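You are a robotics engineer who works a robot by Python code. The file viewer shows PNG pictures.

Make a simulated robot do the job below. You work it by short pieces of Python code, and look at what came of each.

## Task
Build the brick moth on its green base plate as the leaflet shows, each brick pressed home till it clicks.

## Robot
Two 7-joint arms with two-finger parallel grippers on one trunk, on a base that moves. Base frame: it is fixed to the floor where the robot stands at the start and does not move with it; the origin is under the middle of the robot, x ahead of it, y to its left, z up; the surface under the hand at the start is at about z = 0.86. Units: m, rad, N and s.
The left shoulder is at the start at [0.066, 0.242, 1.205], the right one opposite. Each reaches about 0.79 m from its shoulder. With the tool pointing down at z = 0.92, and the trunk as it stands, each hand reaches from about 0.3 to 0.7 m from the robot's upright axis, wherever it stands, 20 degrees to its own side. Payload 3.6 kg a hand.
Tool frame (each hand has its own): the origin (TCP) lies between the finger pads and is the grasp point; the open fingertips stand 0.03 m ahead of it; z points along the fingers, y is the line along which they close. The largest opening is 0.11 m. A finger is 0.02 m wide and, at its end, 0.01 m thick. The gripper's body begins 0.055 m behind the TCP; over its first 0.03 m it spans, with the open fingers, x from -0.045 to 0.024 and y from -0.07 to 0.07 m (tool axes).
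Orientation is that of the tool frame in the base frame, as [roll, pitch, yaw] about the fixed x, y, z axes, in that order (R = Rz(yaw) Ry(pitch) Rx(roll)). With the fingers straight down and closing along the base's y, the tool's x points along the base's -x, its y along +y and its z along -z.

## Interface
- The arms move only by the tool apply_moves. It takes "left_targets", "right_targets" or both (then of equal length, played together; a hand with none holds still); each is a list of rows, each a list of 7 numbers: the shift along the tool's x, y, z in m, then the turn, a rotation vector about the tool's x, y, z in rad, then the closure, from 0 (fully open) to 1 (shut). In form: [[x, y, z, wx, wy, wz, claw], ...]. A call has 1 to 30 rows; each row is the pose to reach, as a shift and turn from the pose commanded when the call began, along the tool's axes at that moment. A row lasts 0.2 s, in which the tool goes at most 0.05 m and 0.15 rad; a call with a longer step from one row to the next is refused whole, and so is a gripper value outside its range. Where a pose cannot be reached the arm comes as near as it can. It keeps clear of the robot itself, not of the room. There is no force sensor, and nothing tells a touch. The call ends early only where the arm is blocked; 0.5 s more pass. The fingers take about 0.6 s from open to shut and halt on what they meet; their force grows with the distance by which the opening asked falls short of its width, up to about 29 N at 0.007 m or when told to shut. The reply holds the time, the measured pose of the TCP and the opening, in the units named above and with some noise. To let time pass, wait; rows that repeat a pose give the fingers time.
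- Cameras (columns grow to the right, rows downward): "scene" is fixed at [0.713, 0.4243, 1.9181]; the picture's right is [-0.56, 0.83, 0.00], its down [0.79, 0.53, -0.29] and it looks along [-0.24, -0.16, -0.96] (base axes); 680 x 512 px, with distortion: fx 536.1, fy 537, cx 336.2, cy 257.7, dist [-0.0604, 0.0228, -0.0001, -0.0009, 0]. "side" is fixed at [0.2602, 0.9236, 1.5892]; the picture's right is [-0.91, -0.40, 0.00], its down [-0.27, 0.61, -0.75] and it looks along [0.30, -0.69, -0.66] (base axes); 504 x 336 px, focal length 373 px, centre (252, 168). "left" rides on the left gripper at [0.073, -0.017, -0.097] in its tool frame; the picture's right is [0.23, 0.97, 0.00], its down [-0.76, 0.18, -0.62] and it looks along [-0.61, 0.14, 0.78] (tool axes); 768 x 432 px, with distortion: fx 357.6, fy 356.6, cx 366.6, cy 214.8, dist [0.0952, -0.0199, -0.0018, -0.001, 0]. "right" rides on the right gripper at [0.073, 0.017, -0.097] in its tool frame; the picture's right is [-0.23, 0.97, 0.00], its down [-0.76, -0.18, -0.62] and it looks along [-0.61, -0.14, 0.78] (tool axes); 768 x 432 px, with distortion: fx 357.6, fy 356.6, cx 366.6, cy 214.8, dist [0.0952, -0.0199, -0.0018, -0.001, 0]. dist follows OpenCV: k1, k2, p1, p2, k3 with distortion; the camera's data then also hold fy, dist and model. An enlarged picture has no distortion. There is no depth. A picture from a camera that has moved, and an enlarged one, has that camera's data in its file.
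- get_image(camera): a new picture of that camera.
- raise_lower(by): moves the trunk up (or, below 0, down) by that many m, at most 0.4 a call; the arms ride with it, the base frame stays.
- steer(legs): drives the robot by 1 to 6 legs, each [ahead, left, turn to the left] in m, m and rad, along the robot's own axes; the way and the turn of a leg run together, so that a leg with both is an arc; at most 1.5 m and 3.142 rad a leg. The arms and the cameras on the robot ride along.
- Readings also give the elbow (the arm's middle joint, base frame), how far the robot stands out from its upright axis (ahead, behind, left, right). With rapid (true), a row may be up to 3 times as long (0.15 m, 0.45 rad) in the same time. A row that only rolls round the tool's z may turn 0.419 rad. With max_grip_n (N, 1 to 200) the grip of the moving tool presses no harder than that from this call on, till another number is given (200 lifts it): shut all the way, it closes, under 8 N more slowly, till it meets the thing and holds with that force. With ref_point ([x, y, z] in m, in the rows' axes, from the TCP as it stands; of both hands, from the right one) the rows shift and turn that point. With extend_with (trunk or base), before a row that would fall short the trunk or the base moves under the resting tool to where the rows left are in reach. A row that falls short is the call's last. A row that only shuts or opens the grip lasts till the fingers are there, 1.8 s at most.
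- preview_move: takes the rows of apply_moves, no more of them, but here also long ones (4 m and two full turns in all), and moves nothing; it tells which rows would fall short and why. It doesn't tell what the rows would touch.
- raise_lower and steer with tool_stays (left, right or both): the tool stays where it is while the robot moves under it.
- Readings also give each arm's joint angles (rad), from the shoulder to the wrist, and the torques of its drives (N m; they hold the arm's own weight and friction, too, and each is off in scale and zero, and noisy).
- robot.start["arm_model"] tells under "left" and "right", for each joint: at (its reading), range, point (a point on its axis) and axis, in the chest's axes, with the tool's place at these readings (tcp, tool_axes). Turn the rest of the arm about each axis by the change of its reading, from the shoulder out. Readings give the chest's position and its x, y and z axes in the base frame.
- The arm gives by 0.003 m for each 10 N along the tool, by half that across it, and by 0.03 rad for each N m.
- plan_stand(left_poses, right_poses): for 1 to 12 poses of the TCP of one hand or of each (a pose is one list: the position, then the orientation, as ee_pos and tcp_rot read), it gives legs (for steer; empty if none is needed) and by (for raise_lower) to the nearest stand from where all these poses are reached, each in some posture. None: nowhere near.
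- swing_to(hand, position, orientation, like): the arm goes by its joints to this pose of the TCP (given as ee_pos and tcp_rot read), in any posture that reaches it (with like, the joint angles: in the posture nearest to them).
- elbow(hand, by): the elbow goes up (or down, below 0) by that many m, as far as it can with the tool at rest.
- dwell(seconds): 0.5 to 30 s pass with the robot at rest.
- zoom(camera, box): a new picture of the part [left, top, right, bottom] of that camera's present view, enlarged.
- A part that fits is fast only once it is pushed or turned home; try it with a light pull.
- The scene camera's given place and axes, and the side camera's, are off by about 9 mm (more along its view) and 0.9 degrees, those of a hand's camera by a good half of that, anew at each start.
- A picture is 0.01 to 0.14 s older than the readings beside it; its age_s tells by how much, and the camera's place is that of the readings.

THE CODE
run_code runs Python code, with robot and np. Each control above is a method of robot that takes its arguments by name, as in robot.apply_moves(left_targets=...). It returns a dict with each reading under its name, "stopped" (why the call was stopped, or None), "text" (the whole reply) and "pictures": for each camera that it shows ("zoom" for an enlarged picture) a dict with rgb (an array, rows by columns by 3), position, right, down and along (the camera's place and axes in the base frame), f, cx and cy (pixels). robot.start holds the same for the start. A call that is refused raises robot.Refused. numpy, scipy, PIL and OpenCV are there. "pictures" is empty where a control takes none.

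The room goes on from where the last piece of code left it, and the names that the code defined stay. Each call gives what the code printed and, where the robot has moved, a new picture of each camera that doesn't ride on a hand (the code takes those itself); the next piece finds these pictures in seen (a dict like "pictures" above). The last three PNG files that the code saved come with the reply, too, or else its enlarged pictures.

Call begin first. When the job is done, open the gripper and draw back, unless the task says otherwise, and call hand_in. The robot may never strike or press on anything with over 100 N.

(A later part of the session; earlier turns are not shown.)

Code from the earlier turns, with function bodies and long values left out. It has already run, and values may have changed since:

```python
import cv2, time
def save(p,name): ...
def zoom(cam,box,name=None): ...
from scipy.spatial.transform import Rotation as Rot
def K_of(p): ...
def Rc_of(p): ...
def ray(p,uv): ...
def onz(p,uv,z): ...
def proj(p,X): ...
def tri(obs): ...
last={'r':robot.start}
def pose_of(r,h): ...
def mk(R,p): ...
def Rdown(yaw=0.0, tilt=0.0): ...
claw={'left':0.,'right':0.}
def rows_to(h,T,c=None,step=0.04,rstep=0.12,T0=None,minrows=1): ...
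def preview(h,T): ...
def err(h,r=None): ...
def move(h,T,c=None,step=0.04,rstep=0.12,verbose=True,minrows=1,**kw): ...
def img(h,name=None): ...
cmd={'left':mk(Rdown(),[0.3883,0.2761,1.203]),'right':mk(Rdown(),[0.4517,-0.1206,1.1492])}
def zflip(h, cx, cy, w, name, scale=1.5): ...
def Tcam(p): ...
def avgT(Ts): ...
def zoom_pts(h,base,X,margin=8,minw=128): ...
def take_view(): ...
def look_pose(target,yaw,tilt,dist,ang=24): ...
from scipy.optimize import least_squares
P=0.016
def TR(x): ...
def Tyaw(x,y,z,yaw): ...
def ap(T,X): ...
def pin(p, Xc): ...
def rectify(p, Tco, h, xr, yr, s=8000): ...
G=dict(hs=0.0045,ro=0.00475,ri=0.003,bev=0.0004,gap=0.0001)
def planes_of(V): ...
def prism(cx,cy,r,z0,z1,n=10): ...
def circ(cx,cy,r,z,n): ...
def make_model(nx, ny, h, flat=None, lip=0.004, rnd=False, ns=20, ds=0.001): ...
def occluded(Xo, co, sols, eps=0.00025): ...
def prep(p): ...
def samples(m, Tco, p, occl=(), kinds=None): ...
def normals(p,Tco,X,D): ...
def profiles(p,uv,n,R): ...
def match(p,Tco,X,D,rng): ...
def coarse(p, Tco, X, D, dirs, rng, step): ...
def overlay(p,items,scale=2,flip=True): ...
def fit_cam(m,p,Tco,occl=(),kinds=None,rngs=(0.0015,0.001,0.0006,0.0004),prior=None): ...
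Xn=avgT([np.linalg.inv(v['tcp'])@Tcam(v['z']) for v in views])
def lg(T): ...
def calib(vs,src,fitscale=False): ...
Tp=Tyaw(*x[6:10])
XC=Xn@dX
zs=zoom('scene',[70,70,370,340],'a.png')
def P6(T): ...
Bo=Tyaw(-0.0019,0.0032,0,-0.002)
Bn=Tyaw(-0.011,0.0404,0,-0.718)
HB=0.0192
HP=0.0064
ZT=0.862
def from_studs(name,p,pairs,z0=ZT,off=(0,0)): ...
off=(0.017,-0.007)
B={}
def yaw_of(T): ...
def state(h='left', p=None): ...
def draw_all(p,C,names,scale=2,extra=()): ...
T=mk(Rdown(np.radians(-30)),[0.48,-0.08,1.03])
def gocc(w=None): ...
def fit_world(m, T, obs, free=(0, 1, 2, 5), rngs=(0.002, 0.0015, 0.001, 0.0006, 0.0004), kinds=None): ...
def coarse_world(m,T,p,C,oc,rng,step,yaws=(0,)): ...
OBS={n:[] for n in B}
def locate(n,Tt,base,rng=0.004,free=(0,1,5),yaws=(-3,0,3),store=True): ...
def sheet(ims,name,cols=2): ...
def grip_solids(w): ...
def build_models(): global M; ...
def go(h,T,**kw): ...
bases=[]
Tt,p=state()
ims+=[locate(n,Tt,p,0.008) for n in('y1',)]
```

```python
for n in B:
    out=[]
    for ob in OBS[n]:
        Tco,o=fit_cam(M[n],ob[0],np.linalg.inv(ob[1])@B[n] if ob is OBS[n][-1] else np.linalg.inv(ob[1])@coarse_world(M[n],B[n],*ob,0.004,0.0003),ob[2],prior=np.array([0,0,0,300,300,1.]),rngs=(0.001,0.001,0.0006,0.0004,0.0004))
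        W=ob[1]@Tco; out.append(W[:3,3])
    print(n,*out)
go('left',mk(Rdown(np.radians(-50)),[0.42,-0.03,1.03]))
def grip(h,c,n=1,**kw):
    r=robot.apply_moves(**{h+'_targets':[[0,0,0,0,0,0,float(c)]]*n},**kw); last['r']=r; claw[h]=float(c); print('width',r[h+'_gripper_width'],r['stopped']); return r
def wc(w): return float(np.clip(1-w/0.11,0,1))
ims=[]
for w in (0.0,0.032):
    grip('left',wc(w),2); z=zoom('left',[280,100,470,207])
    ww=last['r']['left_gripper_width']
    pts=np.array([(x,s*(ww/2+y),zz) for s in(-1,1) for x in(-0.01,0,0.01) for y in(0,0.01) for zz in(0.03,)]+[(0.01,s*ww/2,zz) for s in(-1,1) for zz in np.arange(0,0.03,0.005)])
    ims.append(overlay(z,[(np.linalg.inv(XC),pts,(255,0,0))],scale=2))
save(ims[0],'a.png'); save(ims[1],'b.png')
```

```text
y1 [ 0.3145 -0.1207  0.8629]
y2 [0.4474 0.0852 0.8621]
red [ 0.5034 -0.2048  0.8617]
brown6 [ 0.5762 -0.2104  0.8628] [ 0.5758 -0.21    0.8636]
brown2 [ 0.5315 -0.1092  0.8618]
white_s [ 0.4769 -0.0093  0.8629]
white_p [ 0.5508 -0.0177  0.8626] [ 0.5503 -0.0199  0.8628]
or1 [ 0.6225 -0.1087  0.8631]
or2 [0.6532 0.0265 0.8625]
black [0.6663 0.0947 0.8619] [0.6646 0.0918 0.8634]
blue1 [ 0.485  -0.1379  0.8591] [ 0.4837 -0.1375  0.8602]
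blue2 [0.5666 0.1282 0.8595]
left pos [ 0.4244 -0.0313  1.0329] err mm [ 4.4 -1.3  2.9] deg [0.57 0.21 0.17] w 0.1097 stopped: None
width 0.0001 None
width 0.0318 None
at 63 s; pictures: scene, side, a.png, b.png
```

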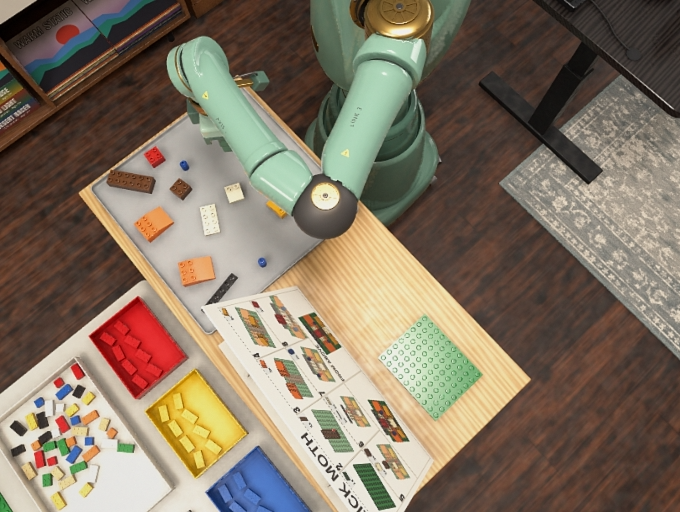

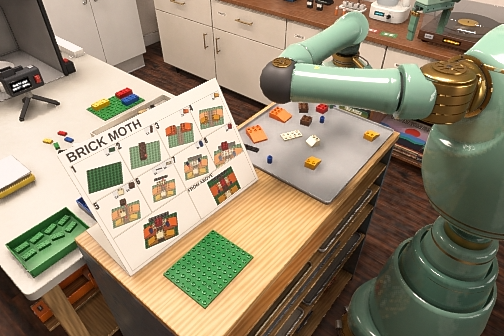

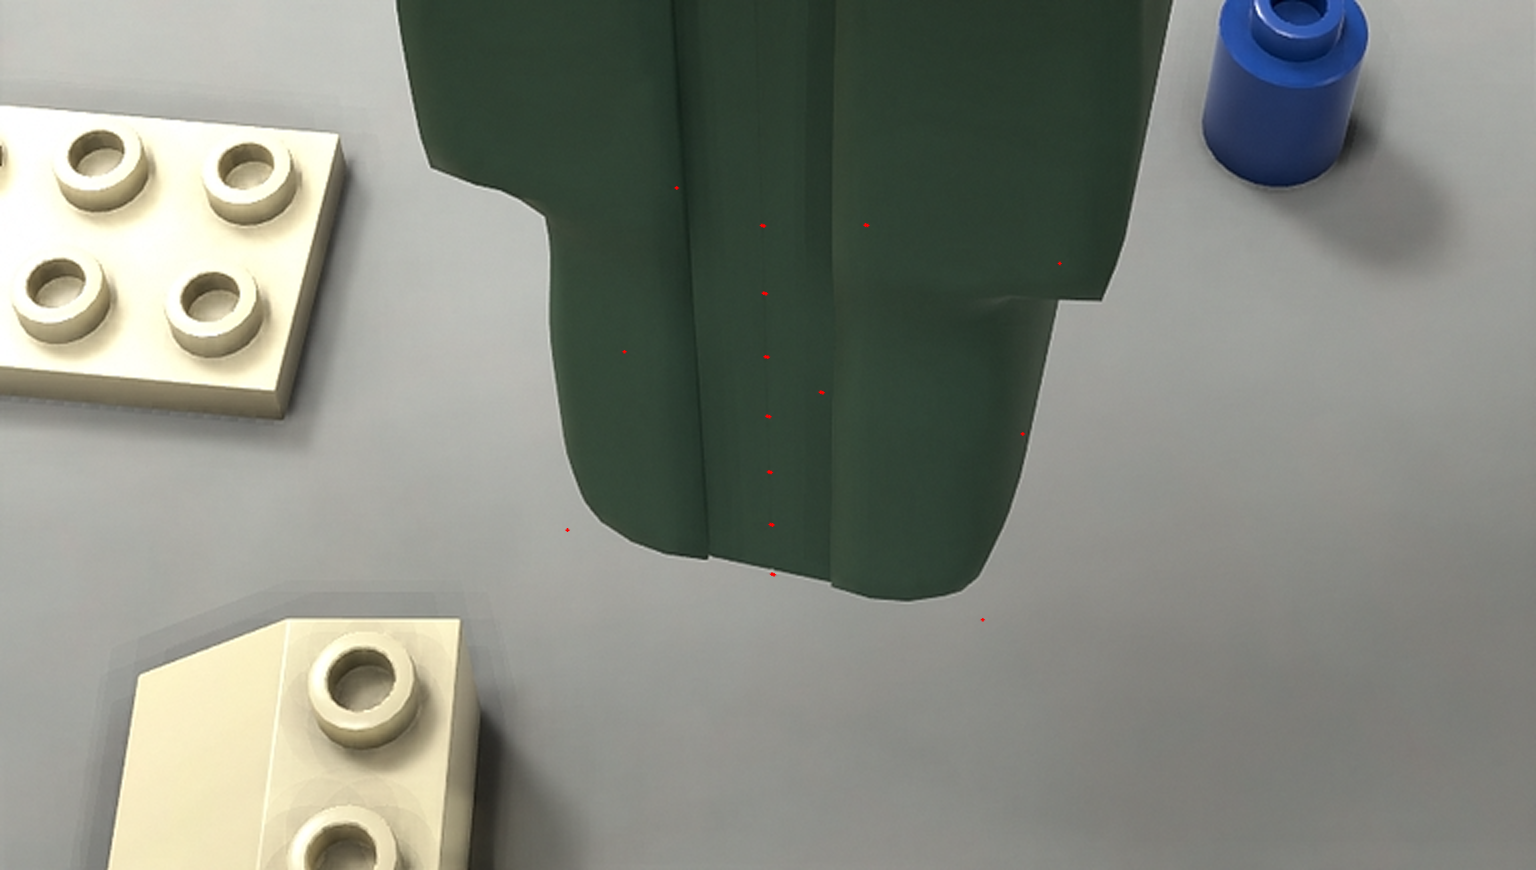

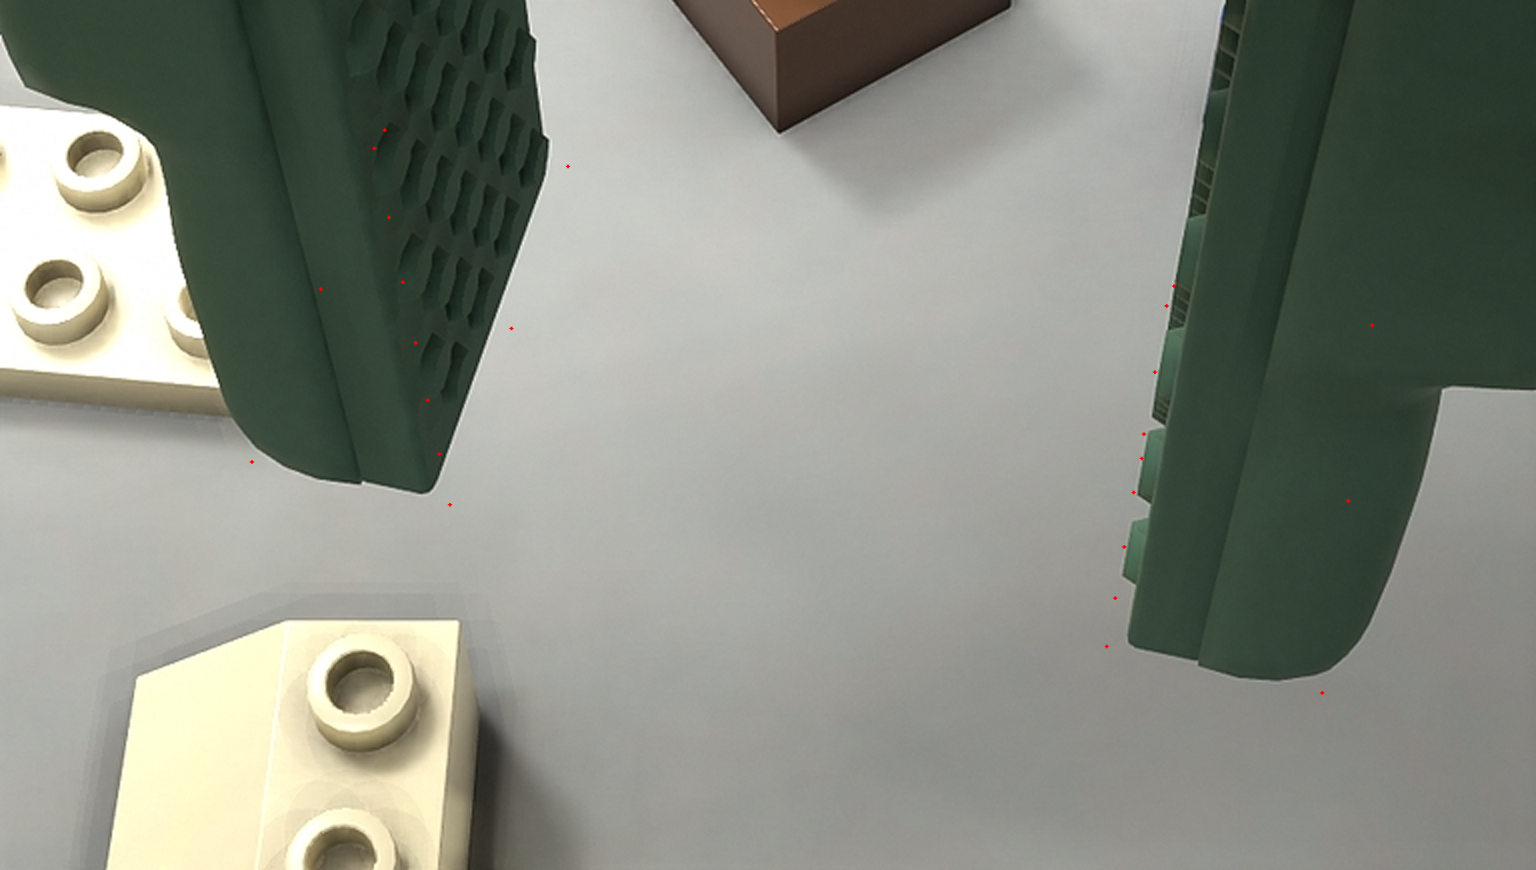

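```python
ZT=0.8625
for n in B: B[n][2,3]=ZT
H='left'
def Tgrasp(yaw_deg,tip,dx=0.,dy=0.):
    # tool pose in the brick's frame; tip = fingertip height over brick bottom
    return mk(Rdown(np.radians(yaw_deg)),[dx,dy,tip+0.03])
def up(T,dz): T=T.copy(); T[2,3]+=dz; return T
def shift_cmd(Tnow,Tgoal):
    # command that takes the real tool from Tnow to Tgoal
    C=cmd[H].copy(); C[:3,3]+=Tgoal[:3,3]-Tnow[:3,3]; C[:3,:3]=Tgoal[:3,:3]@Tnow[:3,:3].T@C[:3,:3]; return C
def goto(T,fix=1,tol=0.0012,**kw):
    Tt,p=state(); C=shift_cmd(Tt,T) if np.linalg.norm(T[:3,3]-Tt[:3,3])<0.2 else T
    go(H,C,verbose=False,**kw)
    for i in range(fix+1):
        Tt,p=state(); e=lg(mk(Tt[:3,:3]@T[:3,:3].T,Tt[:3,3]-T[:3,3]))
        if i==fix or (np.abs(e[:3]).max()<tol*1000 and np.abs(e[3:]).max()<0.25): break
        go(H,shift_cmd(Tt,T),verbose=False)
    print('at',Tt[:3,3],'err',e.round(2)); return Tt,p
def finger_pts(w):
    pts=[]
    for s in(-1,1):
        for z in np.arange(0.03,-0.056,-0.002):
            th=0.0108 if z>0.011 else 0.016+ (0.011-z)*0.15
            for x in np.linspace(-0.0102,0.0102,7):
                for y in np.linspace(0,th,4): pts.append((x,s*(w/2+y),z))
    return np.array(pts)
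def clearance(Tt,w,objs):
    F=ap(Tt,finger_pts(w)); out={}
    for n,(m,T) in objs.items():
        Fo=ap(np.linalg.inv(T),F); d=min((Fo@pl[:,:3].T+pl[:,3]).max(1).min() for pl in m['sol'])
        if d<0.02: out[n]=round(d*1000,1)
    return out
placed={}
def tray_objs(): return {n:(M[n],B[n]) for n in B if n not in placed}
def hover(n,Tg,w,dz=0.045):
    print('clear',clearance(B[n]@Tg,w,tray_objs()))
    Tt,p=goto(up(B[n]@Tg,dz),c=wc(w))
    im=locate(n,Tt,p,0.004,free=(0,1,5)); return Tt,p,im
n='brown6'; Tg=Tgrasp(0,0.008)
go(H,up(B[n]@Tg,0.11),c=wc(0.052))
Tt,p,im=hover(n,Tg,0.052); save(im,'a.png'); print(last['r']['left_joint angles'])
```

```text
left pos [ 0.5788 -0.2114  1.0117] err mm [ 2.4 -0.5  1.2] deg [0.51 0.11 0.41] w 0.0521 stopped: None
clear {'red': np.float64(16.2), 'brown6': np.float64(10.1)}
at [ 0.5756 -0.212   0.9453] err [-0.85 -1.12 -0.24  0.07 -0.2  -0.2 ]
brown6 [ 0.5751 -0.2102  0.8625] -67.65 inl 0.75 993 moved [-1.1 -0.9  0.   0.   0.  -0.1]
[1.443, 0.396, -1.314, 1.025, 1.909, -1.925, 0.754]
at 66 s; pictures: scene, side, a.png
```

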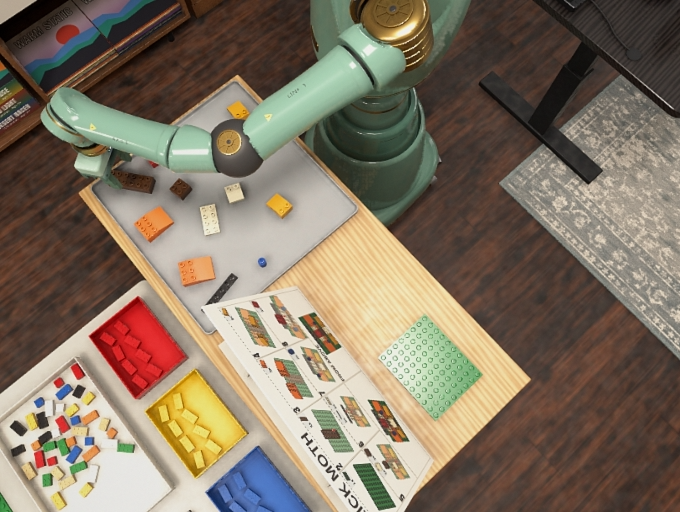

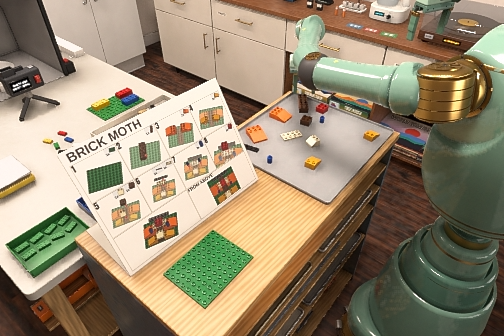

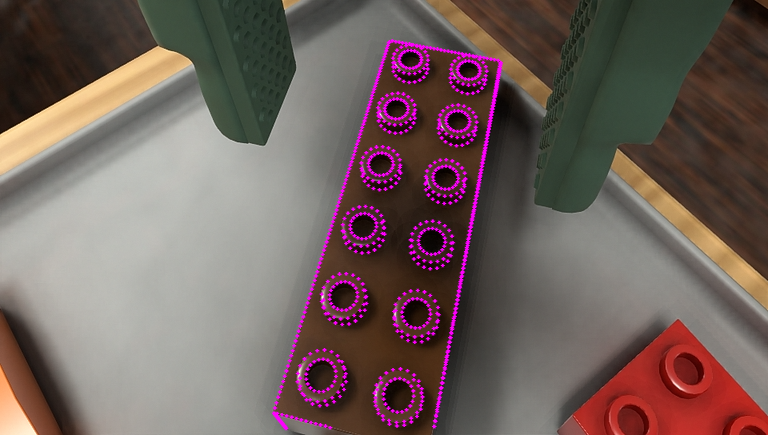

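```python
def cam_pic(base,C):
    bb={k:v for k,v in base.items() if k!='_f'}; bb['position']=C[:3,3]; bb['right'],bb['down'],bb['along']=C[:3,:3].T; return bb
def in_tool(n,Ttb,base=None,rng=0.002,prior=(0,0,0,300,300,1.),w=None):
    # fit brick pose in the tool frame; Ttb first guess
    m=M[n]; base=img(H) if base is None else base
    z=zoom_pts(H,cam_pic(base,XC),ap(Ttb,m['box']),margin=8+rng*1200); oc=gocc(w)
    if rng>0: Ttb=coarse_world(m,Ttb,z,XC,oc,rng,max(0.0002,rng/12))
    pr=np.array(prior,float)
    if m['rnd']: pr[5]=1000
    Tco,o=fit_cam(m,z,np.linalg.inv(XC)@Ttb,oc,prior=pr,rngs=(0.0012,0.001,0.0007,0.0005,0.0004,0.0003))
    o['inl']=float(np.mean((np.abs(o['r'])<0.15)*(o['w']>0.3))); o['z']=z; o['Tco']=Tco
    o['im']=overlay(z,[(Tco,o['X'],(255,0,255))],scale=1)
    return XC@Tco,o
def descend(n,Tg,tol=0.7):
    Tt,p=goto(up(B[n]@Tg,0.004),fix=0,step=0.015)
    for i in range(3):
        locate(n,Tt,p,0.002,store=False,yaws=(0,))
        e=lg(np.linalg.inv(Tg)@np.linalg.inv(B[n])@Tt); print(' tool vs wanted',e.round(2))
        if i>0 and np.abs(e[:3]).max()<tol or i==2: break
        Tt,p=goto(B[n]@Tg,fix=0)
    return Tt,p
Tt,p=descend(n,Tg)
Ttb,o=in_tool(n,np.linalg.inv(Tt)@B[n],p); print('before',lg(Tg@Ttb).round(2),o['inl'])
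r=grip(H,1.0,2)
Ttb,o=in_tool(n,Ttb); print('after',lg(Tg@Ttb).round(2),o['inl']); save(o['im'],'a.png')
```

```text
at [ 0.5761 -0.2088  0.9041] err [ 0.95  1.45 -0.39  0.15 -0.2  -0.12]
brown6 [ 0.576  -0.2099  0.8625] -67.71 inl 0.64 1067 moved [ 0.1  0.9  0.   0.   0.  -0.1]
 tool vs wanted [ 1.05  0.53 -3.61 -0.24  0.07  0.07]
at [ 0.5756 -0.2104  0.9015] err [-0.44 -0.42  0.97 -0.16  0.36  0.43]
brown6 [ 0.5754 -0.2103  0.8625] -67.65 inl 0.56 1067 moved [ 0.1 -0.7  0.   0.   0.   0.1]
 tool vs wanted [-0.15  0.13 -0.97  0.4  -0.01 -0.37]
at [ 0.5755 -0.2103  0.9   ] err [ 0.07  0.01 -0.47 -0.11  0.37 -0.11]
brown6 [ 0.5756 -0.2106  0.8625] -67.65 inl 0.55 1060 moved [ 0.4  0.   0.   0.   0.  -0. ]
 tool vs wanted [0.36 0.05 0.47 0.38 0.04 0.11]
before [-0.2   0.02  1.72  0.35 -0.11  0.09] 0.6924528301886792
width 0.0304 None
after [-0.59  0.02  1.13  0.29 -0.1   0.14] 0.6862527716186253
at 69 s; pictures: scene, side, a.png
```

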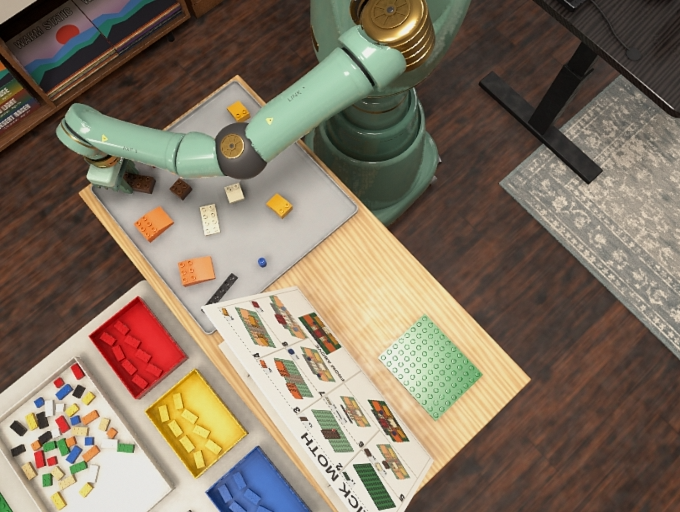

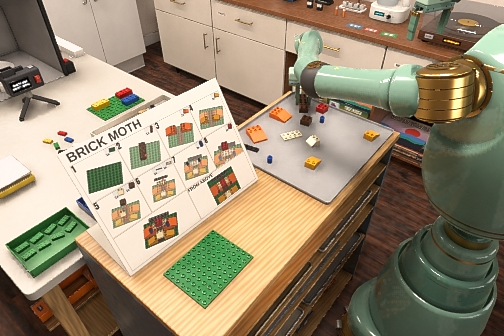

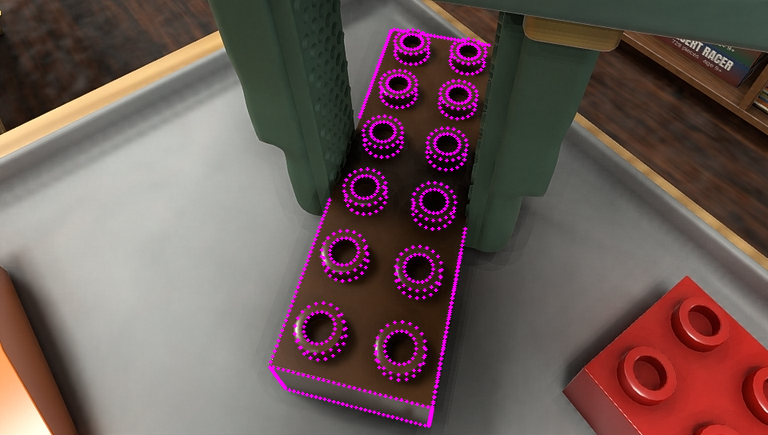

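```python
go(H,up(cmd[H],0.03),step=0.01); go(H,up(cmd[H],0.07))
Ttb,o=in_tool(n,Ttb); print('lifted',lg(Tg@Ttb).round(2),o['inl'])
base=img(H); bb=cam_pic(base,XC)
z1=zoom_pts(H,bb,ap(Ttb,[[-0.04,0,0.015]]),minw=128)
Tco=np.linalg.inv(XC)@Ttb
X,D,kd=samples(M[n],Tco,z1,gocc())
g=dict(z1); g['rgb']=(255*(z1['rgb']/255.)**0.6).astype(np.uint8)
save(overlay(g,[(Tco,X,(255,0,255))],2),'a.png')
```

```text
left pos [ 0.5743 -0.2095  0.9301] err mm [2.6 0.5 0.1] deg [0.04 0.1  0.24] w 0.0304 stopped: None
left pos [ 0.5746 -0.2097  1.0021] err mm [2.9 0.3 2.1] deg [0.14 0.14 0.36] w 0.0304 stopped: None
lifted [-0.57  0.11  1.13  0.28 -0.11  0.03] 0.7250554323725056
at 71 s; pictures: scene, side, a.png
```

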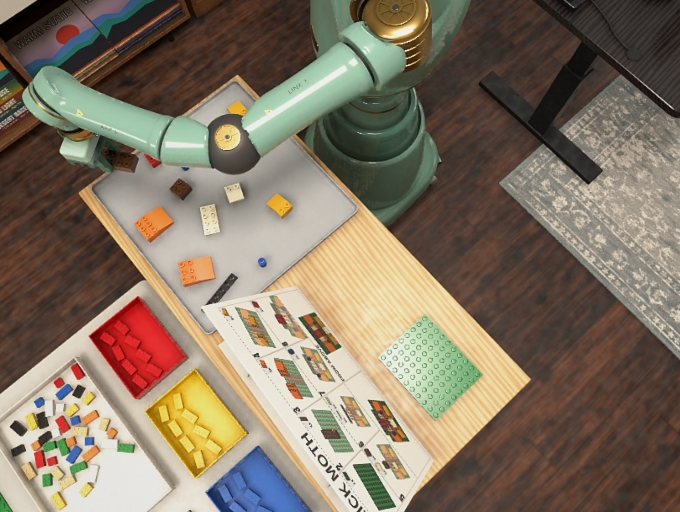

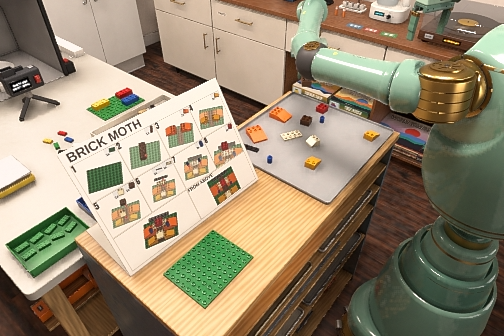

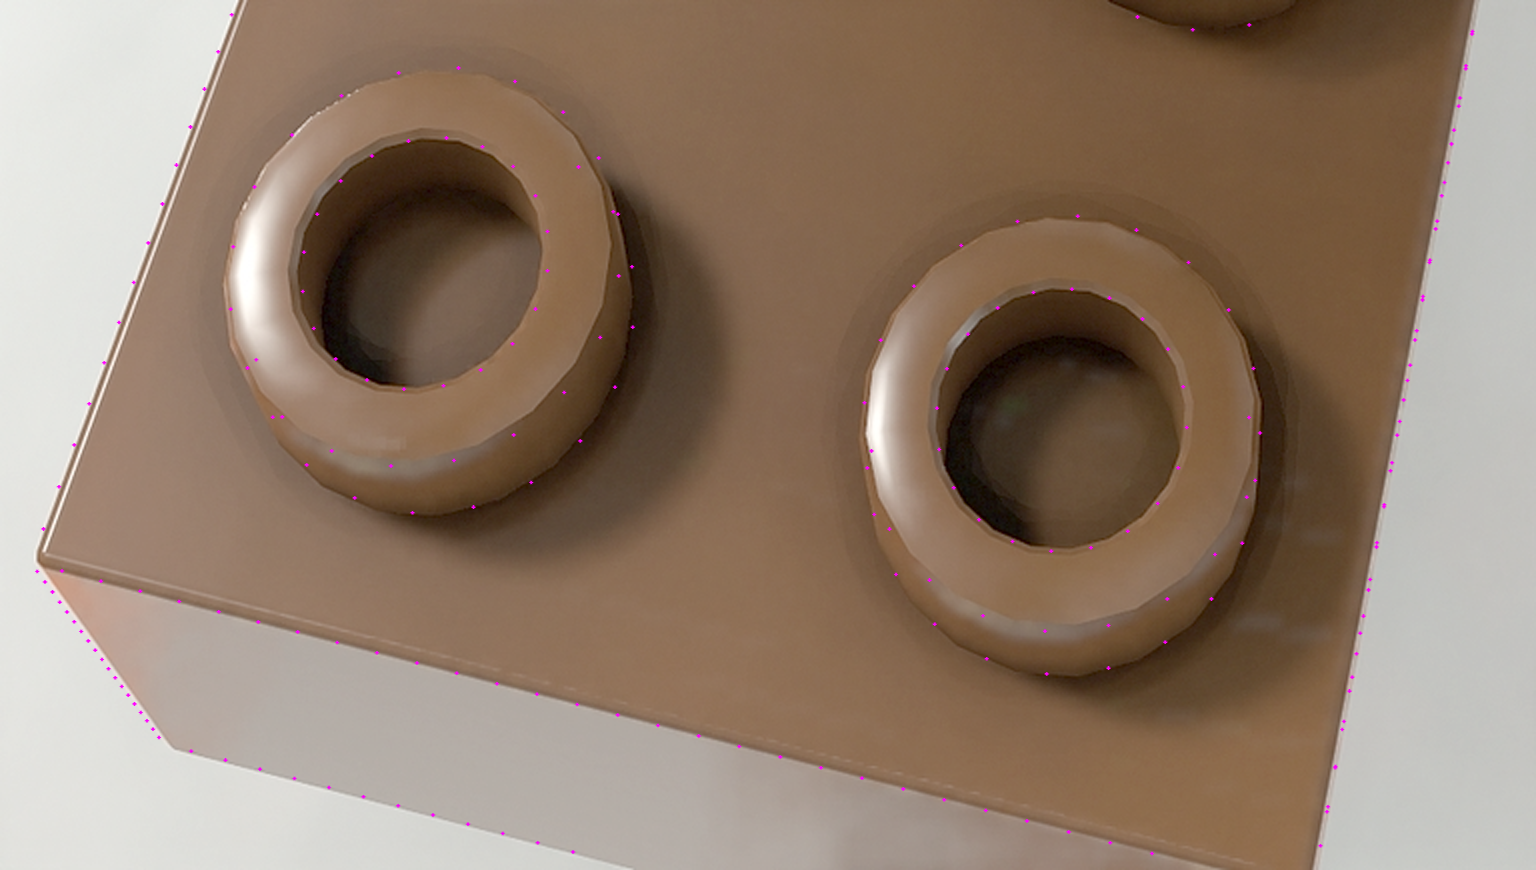

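```python
tiles=[z1]+[zoom_pts(H,bb,ap(Ttb,[[x,0,0.02]]),minw=128) for x in(-0.018,0.005,0.033)]+[zoom_pts(H,bb,ap(Ttb,[[-0.048,0,0.004]]),minw=128)]
def geo_fit(args,kw,Tco,tiles,oc,names=('gap','hs','ro','ri'),fit_h=True):
    global G
    args=list(args)
    for rg in(0.0005,0.0004,0.0003,0.00025):
        m=make_model(*args,**kw); dXs=[]
        for k in names:
            G[k]+=1e-6; m2=make_model(*args,**kw); G[k]-=1e-6; dXs.append((m2['X']-m['X'])/1e-6)
        m2=make_model(args[0],args[1],args[2]+1e-6,**kw); dXs.append((m2['X']-m['X'])/1e-6*fit_h)
        dXs=np.array(dXs); idx={tuple(np.round(x,7)):i for i,x in enumerate(m['X'])}; ms=[]
        for p in tiles:
            X,D,kd=samples(m,Tco,p,oc); ii=np.array([idx[tuple(np.round(x,7))] for x in X]); ms.append((p,X,ii,kd)+match(p,Tco,X,D,rg))
        def raw(x): 
            return [((pin(p,ap(Tco@TR(x[:6]),X+np.tensordot(x[6:],dXs[:,ii],1)))-q)*nn).sum(1)/ppm*1000 for p,X,ii,kd,q,nn,w,ppm in ms]
        def f(x): return np.concatenate([k[6]*r/np.sqrt(1+np.abs(r)/0.1) for k,r in zip(ms,raw(x))]+[x[6:]*10])
        s=least_squares(f,np.zeros(6+len(dXs)),x_scale=[1e-3]*3+[1e-2]*3+[1e-3]*len(dXs)); Tco=Tco@TR(s.x[:6])
        for k,v in zip(names,s.x[6:]): G[k]+=v
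        args[2]+=s.x[-1]*fit_h
        print({k:round(v*1000,3) for k,v in G.items()},round(args[2]*1000,3),np.median(np.abs(np.concatenate(raw(s.x)))).round(3))
    return Tco
G['gap']=0.0002
T2=geo_fit((6,2,HB),dict(ns=40,ds=0.000537),Tco,tiles,gocc()); print(lg(Tg@XC@T2).round(2))
```

```text
{'hs': np.float64(4.642), 'ro': np.float64(4.643), 'ri': np.float64(2.942), 'bev': 0.4, 'gap': np.float64(0.265)} 18.955 0.122
{'hs': np.float64(4.666), 'ro': np.float64(4.629), 'ri': np.float64(2.942), 'bev': 0.4, 'gap': np.float64(0.254)} 18.957 0.03
{'hs': np.float64(4.689), 'ro': np.float64(4.618), 'ri': np.float64(2.942), 'bev': 0.4, 'gap': np.float64(0.247)} 18.962 0.029
{'hs': np.float64(4.701), 'ro': np.float64(4.614), 'ri': np.float64(2.941), 'bev': 0.4, 'gap': np.float64(0.246)} 18.943 0.026
[-0.87  0.06  1.69  0.12  0.17  0.12]
at 71 s; pictures: 224_zoom.png, 225_zoom.png, 226_zoom.png
```

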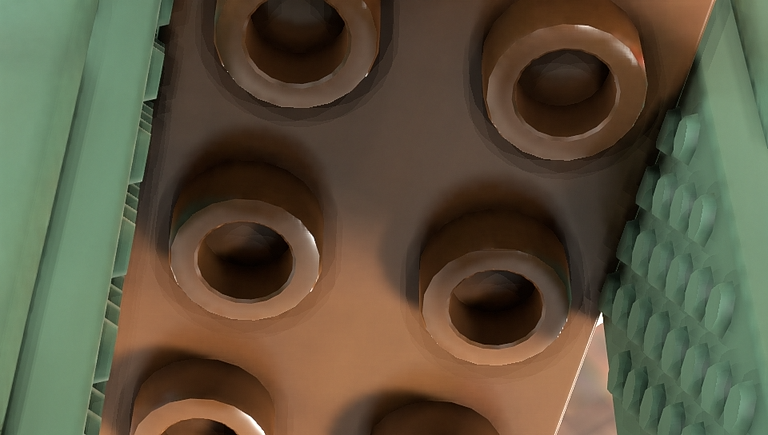

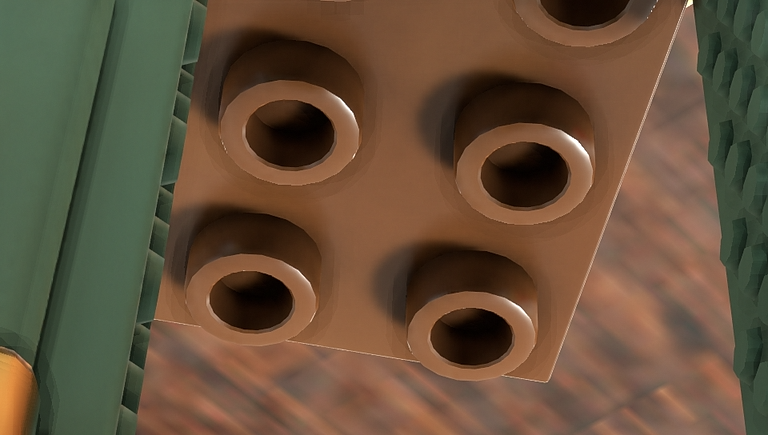

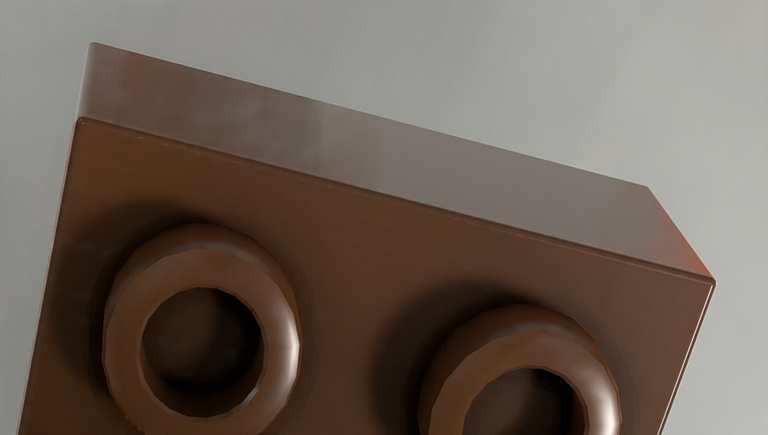

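```python
G.update(hs=0.00468,ro=0.00463,ri=0.00294,gap=0.00024); build_models()
mplate=make_model(8,10,0.0048,ns=16)
for k in('X',): mplate[k]=mplate[k]-[0,0,0.0048]
mplate['box']=mplate['box']-[0,0,0.0048]
mplate['sol']=[np.c_[pl[:,:3],pl[:,3]+pl[:,2]*0.0048] for pl in mplate['sol']]
k=mplate['kind']!=4
for key in('X','D','kind'): mplate[key]=mplate[key][k]
TP=up(Tp,0.0064)   # plate top frame
def tg(x,y,z,yaw): return Tyaw(x/1000,y/1000,z/1000,np.radians(yaw))
TGT=dict(brown6=tg(-16,0,0,0),orL=tg(8,48,0,-90),orR=tg(8,-48,0,90),yL=tg(-48,40,0,-90),yR=tg(-48,-40,0,90),white_s=tg(-48,0,19.2,0),brown2=tg(48,0,0,0),
         black=tg(56,0,19.2,0),white_p=tg(16,0,19.2,0),blueL=tg(-8,40,19.2,0),blueR=tg(-8,-40,19.2,0),red=tg(16,0,25.6,0))
def tr_sol(pl,T):
    N=pl[:,:3]@T[:3,:3].T; return np.c_[N,pl[:,3]-N@T[:3,3]]
def assembly(skip=()):
    parts=[(mplate,np.eye(4))]+[(M[n],T) for n,T in placed.items() if n not in skip]
    X=[];D=[];kd=[];sol=[]
    bodies=[tr_sol(m['sol'][0],T) for m,T in parts]
    for i,(m,T) in enumerate(parts):
        x=ap(T,m['X']); d=m['D']@T[:3,:3].T; k=m['kind']
        if m['rnd']: keep=k!=4
        else: keep=np.ones(len(x),bool)
        for j,pl in enumerate(bodies):
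            if j!=i: keep&=((x+[0,0,0.0003])@pl[:,:3].T+pl[:,3]).max(1)>0
        X.append(x[keep]);D.append(d[keep]);kd.append(k[keep]); sol+=[tr_sol(s,T) for s in m['sol']]
    return dict(X=np.vstack(X),D=np.vstack(D),kind=np.concatenate(kd),sol=sol,rnd=False,box=np.vstack([ap(T,m['box']) for m,T in parts]))
ASM=assembly()
def plate_in_tool(Ttp,base,held=None,rng=0.002,asm=None):
    asm=ASM if asm is None else asm
    oc=gocc()
    if held is not None: oc=oc+[(np.linalg.inv(XC)@held[1],[np.c_[pl[:,:3],pl[:,3]-0.0008] for pl in M[held[0]]['sol']])]
    bb=cam_pic(base,XC); X,D,kd=samples(asm,np.linalg.inv(XC)@Ttp,base,oc); Xt=ap(Ttp,X); uv=proj(bb,Xt)
    if np.ptp(uv[:,0])>300:
        mid=(uv[:,0].min()+uv[:,0].max())/2; zs_=[zoom_pts(H,bb,Xt[k],margin=6) for k in(uv[:,0]<mid,uv[:,0]>=mid)]
    else: zs_=[zoom_pts(H,bb,Xt,margin=10)]
    if rng>0: Ttp=coarse_world(asm,Ttp,zs_[0],XC,oc,rng,max(0.0002,rng/12),(0,) if rng<0.003 else(-1,0,1))
    T,o=fit_world(asm,Ttp,[(z,XC,oc) for z in zs_],free=range(6),rngs=(0.001,0.0008,0.0006,0.0004))
    o['ims']=[overlay(k[0],[(np.linalg.inv(XC)@T,k[2][::2],(255,0,0))]+([(np.linalg.inv(XC)@held[1],samples(M[held[0]],np.linalg.inv(XC)@held[1],k[0],gocc(),[0,4])[0],(255,0,255))] if held else []),1) for k in o['ms']]
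    return T,o
def measure(n,tgt,rng=0.002,rb=0.0):
    global TP,Ttb
    Tt,base=state()
    Ttb,ob=in_tool(n,Ttb,base,rng=rb)
    Ttp,op=plate_in_tool(np.linalg.inv(Tt)@TP,base,(n,Ttb),rng)
    TP=Tt@Ttp
    E=np.linalg.inv(tgt)@np.linalg.inv(Ttp)@Ttb
    print('brick vs target',lg(E).round(2),'| in hand',lg(Tg@Ttb).round(2),'inl %.2f %.2f'%(ob['inl'],op['inl']),'| plate',TP[:3,3],np.degrees(Rot.from_matrix(TP[:3,:3]).as_euler('xyz')).round(2))
    return dict(Tt=Tt,E=E,ob=ob,op=op,base=base)
def via(pts,yaw_end):
    y0=np.degrees(np.arctan2(-cmd[H][1,0],-cmd[H][0,0])); 
    y0+=360*np.round((yaw_now[0]-y0)/360)
    for i,pt in enumerate(pts):
        y=y0+(yaw_end-y0)*(i+1)/len(pts); r=go(H,mk(Rdown(np.radians(y)),pt),verbose=False); yaw_now[0]=y
    print('joints',r['left_joint angles'],'elbow',r['left_elbow'],'w',r['left_gripper_width'])
yaw_now=[-67.]
Tt1,p1=bases[1]; print('leaflet BR',onz(cam_pic(p1,Tt1@XC),[(767-194,431-349)],0.862))
via([[0.49,0.0,1.02],[0.46,0.2,1.02],[0.47,0.40,1.02],[0.51,0.525,0.99]],-14.4)
ms=measure(n,TGT[n],0.006); sheet(ms['op']['ims']+[ms['ob']['im']],'a.png')
```

```text
leaflet BR [[0.5669 0.2112 0.862 ]]
joints [1.703, 2.274, -1.648, 1.543, 2.131, -1.813, 0.304] elbow [0.2252, 0.4924, 1.2078] w 0.0304
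brick vs target [-26.57   0.87  92.17   0.55   0.21  -0.01] | in hand [-0.68  0.05  1.28  0.25 -0.07  0.04] inl 0.83 0.82 | plate [0.553  0.5146 0.866 ] [  0.04  -0.04 -14.48]
at 79 s; pictures: scene, side, a.png
```

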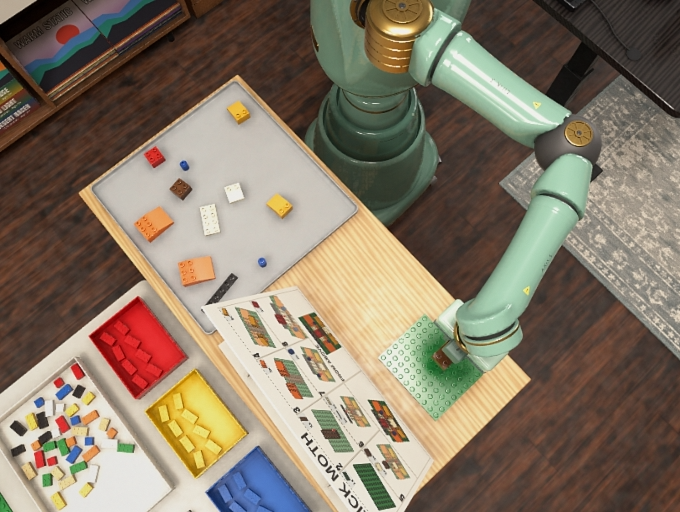

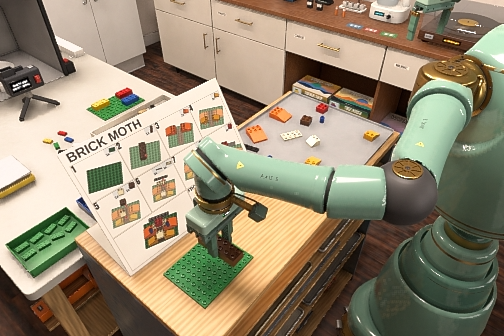

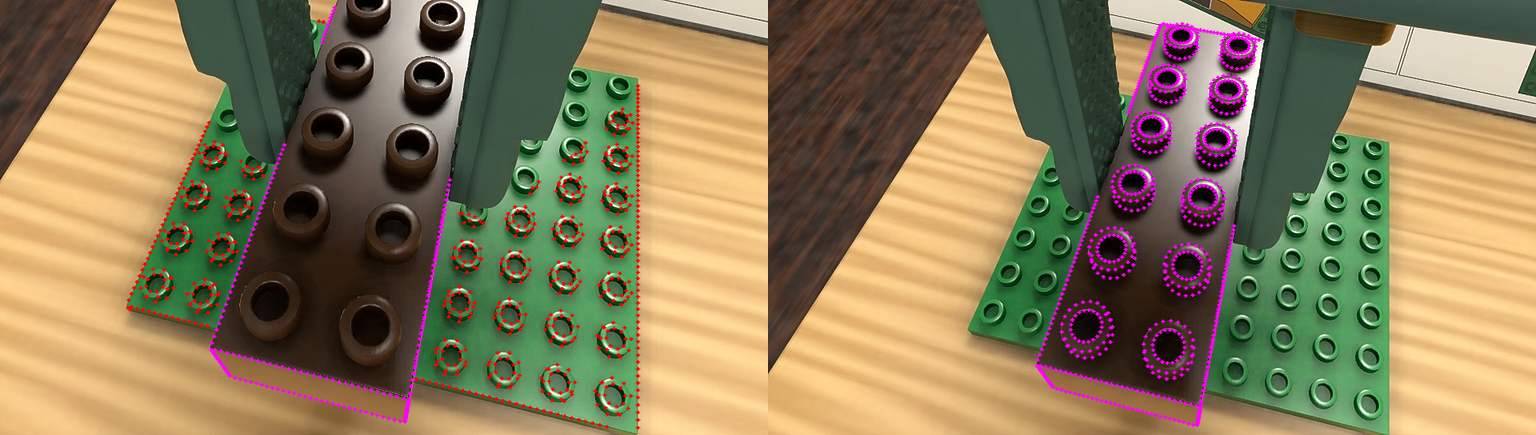

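```python
def servo(n,tgt,h,ms,iters=4,tol=0.25,atol=0.2,off=(0,0)):
    for i in range(iters):
        goal=TP@tgt@mk(np.eye(3),[off[0],off[1],h])@np.linalg.inv(Ttb)
        go(H,shift_cmd(ms['Tt'],goal),verbose=False,step=0.015,rstep=0.08)
        ms=measure(n,tgt,0.002); e=lg(ms['E'])
        if np.abs(e[:2]-np.array(off)*1000).max()<tol and np.abs(e[3:]).max()<atol and abs(e[2]-h*1000)<0.8: break
    return ms
ms=servo(n,TGT[n],0.022,ms,iters=1)
ms=servo(n,TGT[n],0.008,ms,iters=5)
sheet(ms['op']['ims']+[ms['ob']['im']],'a.png')
```

```text
brick vs target [-0.83 -1.37 20.66  0.12 -0.03  0.04] | in hand [-0.76  0.04  1.36  0.24 -0.    0.05] inl 0.79 0.87 | plate [0.5531 0.5141 0.8658] [ -0.01   0.03 -14.49]
brick vs target [-0.03 -0.24  7.5  -0.29  0.41  0.06] | in hand [-0.78  0.01  1.41  0.21  0.04  0.06] inl 0.77 0.88 | plate [0.5541 0.5148 0.8666] [  0.04  -0.07 -14.37]
brick vs target [ 0.14  1.17  8.32 -0.25 -0.27  0.02] | in hand [-0.82 -0.01  1.45  0.18  0.08  0.06] inl 0.78 0.87 | plate [0.5543 0.5148 0.8668] [  0.04  -0.06 -14.48]
brick vs target [-0.71 -0.2   8.75  0.08  0.11  0.06] | in hand [-0.82 -0.02  1.44  0.16  0.11  0.07] inl 0.77 0.89 | plate [0.5541 0.515  0.8662] [  0.1   -0.04 -14.41]
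brick vs target [ 0.5  -0.91  7.75  0.03  0.22  0.05] | in hand [-0.84 -0.03  1.46  0.14  0.14  0.07] inl 0.77 0.88 | plate [0.5534 0.5147 0.8664] [  0.02  -0.08 -14.47]
brick vs target [-0.05  0.68  8.29  0.02 -0.24  0.04] | in hand [-0.85 -0.04  1.46  0.11  0.15  0.05] inl 0.78 0.87 | plate [0.5542 0.5143 0.8666] [  0.09  -0.   -14.46]
at 84 s; pictures: scene, side, a.png
```

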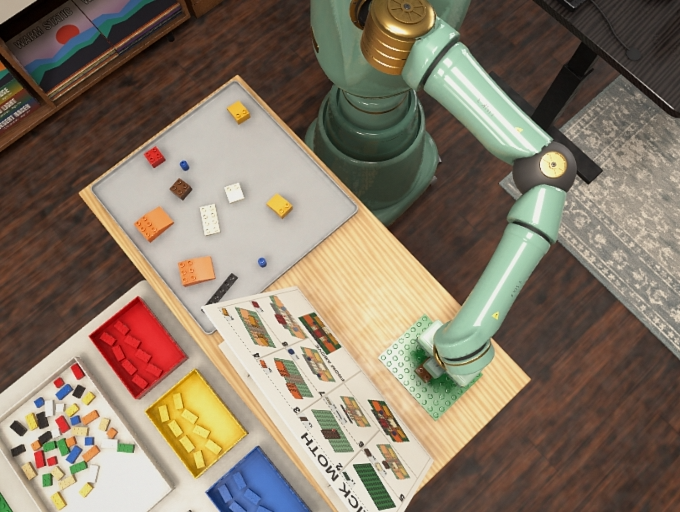

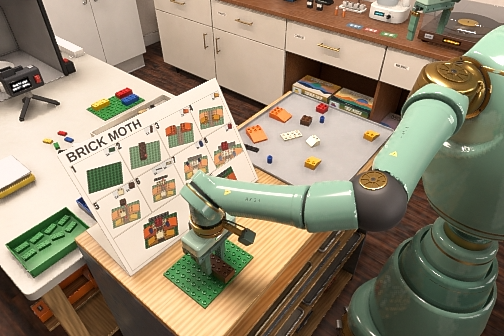

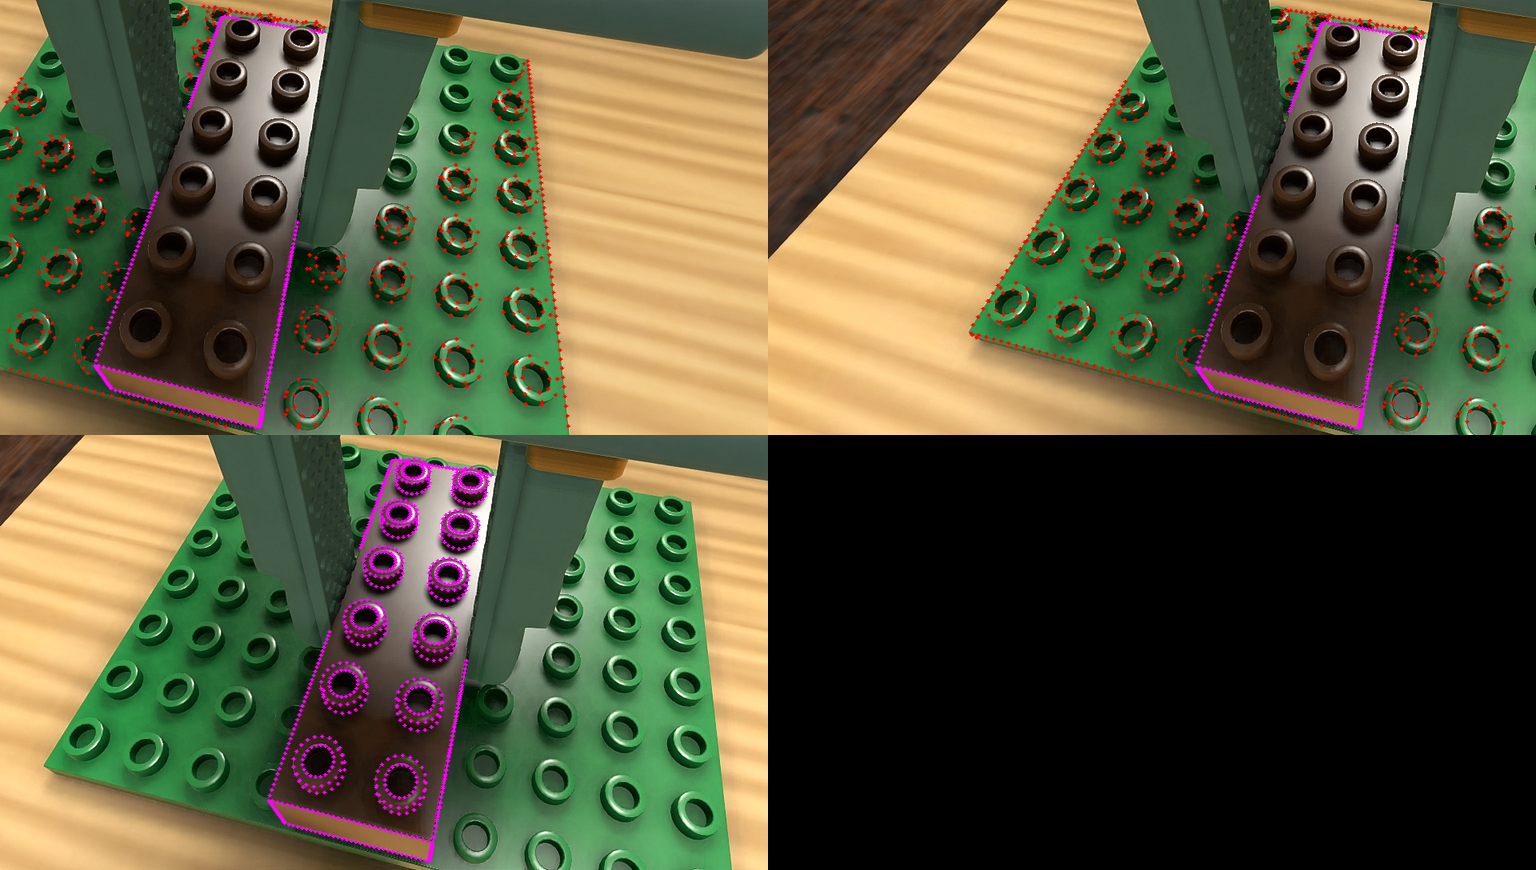

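```python
def nudge(d,rv=(0,0,0),n=1,hold=0):
    # shift command by d (m) and turn rv (rad), in plate axes
    C=cmd[H].copy(); Rp=Rot.from_euler('z',np.radians(yaw_of(TP))).as_matrix()
    C[:3,3]+=Rp@np.array(d); C[:3,:3]=Rot.from_rotvec(Rp@np.array(rv,float)).as_matrix()@C[:3,:3]
    rows=rows_to(H,C,minrows=n); rows+= [rows[-1]]*hold
    r=robot.apply_moves(left_targets=rows); last['r']=r; cmd[H]=C
    if r['stopped']: print('STOPPED',r['stopped'],r['text'][:300])
    return r
for d in [(0,0,0),(0,0,0),(0,-0.0003,0),(0,-0.0003,0),(0,-0.0003,0),(0.0003,0,0),(0,0,-0.001),(0,0,0)]:
    r=nudge(d); print(np.array(d)*1000,r['left_joint angles'],r['chest position']); ms=measure(n,TGT[n],0.002)
```

```text
[0 0 0] [1.874, 2.178, -1.934, 1.41, 1.979, -1.59, 0.195] [0.0195, 0.0097, 1.2083]
brick vs target [ 0.13  0.7   7.48  0.02 -0.13  0.05] | in hand [-0.85 -0.04  1.48  0.09  0.16  0.05] inl 0.78 0.88 | plate [0.5536 0.5153 0.8663] [  0.03  -0.07 -14.45]
[0 0 0] [1.874, 2.178, -1.934, 1.41, 1.979, -1.59, 0.195] [0.0196, 0.0096, 1.2083]
brick vs target [ 0.22  0.6   7.55  0.   -0.13  0.04] | in hand [-0.86 -0.05  1.48  0.07  0.17  0.05] inl 0.78 0.87 | plate [0.5536 0.5154 0.8663] [  0.03  -0.06 -14.44]
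[ 0.  -0.3  0. ] [1.874, 2.178, -1.934, 1.41, 1.979, -1.59, 0.195] [0.0195, 0.0096, 1.2083]
brick vs target [ 0.19  0.61  7.56 -0.02 -0.12  0.04] | in hand [-0.86 -0.05  1.48  0.06  0.18  0.05] inl 0.78 0.87 | plate [0.5536 0.5153 0.8663] [  0.03  -0.07 -14.44]
[ 0.  -0.3  0. ] [1.873, 2.18, -1.932, 1.415, 1.979, -1.592, 0.199] [0.0195, 0.0096, 1.2083]
brick vs target [-0.02 -0.07  8.08 -0.01 -0.12  0.04] | in hand [-0.86 -0.06  1.48  0.04  0.18  0.05] inl 0.78 0.87 | plate [0.5531 0.5147 0.8661] [  0.02  -0.01 -14.43]
[ 0.  -0.3  0. ] [1.873, 2.18, -1.932, 1.415, 1.979, -1.592, 0.199] [0.0196, 0.0096, 1.2083]
brick vs target [-0.15 -0.05  8.07 -0.04 -0.11  0.05] | in hand [-0.86 -0.07  1.48  0.03  0.18  0.06] inl 0.78 0.87 | plate [0.5531 0.5148 0.866 ] [  0.01  -0.01 -14.43]
[0.3 0.  0. ] [1.873, 2.178, -1.934, 1.414, 1.979, -1.59, 0.197] [0.0196, 0.0096, 1.2083]
brick vs target [ 0.15 -0.01  7.6  -0.06 -0.1   0.05] | in hand [-0.87 -0.08  1.5   0.01  0.18  0.05] inl 0.78 0.87 | plate [0.5538 0.5144 0.867 ] [  0.03  -0.11 -14.43]
[ 0.  0. -1.] [1.874, 2.175, -1.939, 1.41, 1.979, -1.587, 0.195] [0.0196, 0.0096, 1.2083]
brick vs target [ 0.74  0.09  6.52 -0.07 -0.1   0.05] | in hand [-0.87 -0.08  1.51 -0.    0.19  0.06] inl 0.78 0.87 | plate [0.554  0.5145 0.8665] [ -0.01  -0.05 -14.41]
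[0 0 0] [1.874, 2.175, -1.939, 1.41, 1.979, -1.587, 0.195] [0.0195, 0.0096, 1.2083]
brick vs target [ 0.8   0.01  6.62 -0.07 -0.12  0.04] | in hand [-0.87 -0.09  1.51 -0.01  0.19  0.06] inl 0.79 0.87 | plate [0.554  0.5144 0.8665] [ -0.02  -0.04 -14.43]
at 87 s; pictures: scene, side, 313_zoom.png, 314_zoom.png, 315_zoom.png
```

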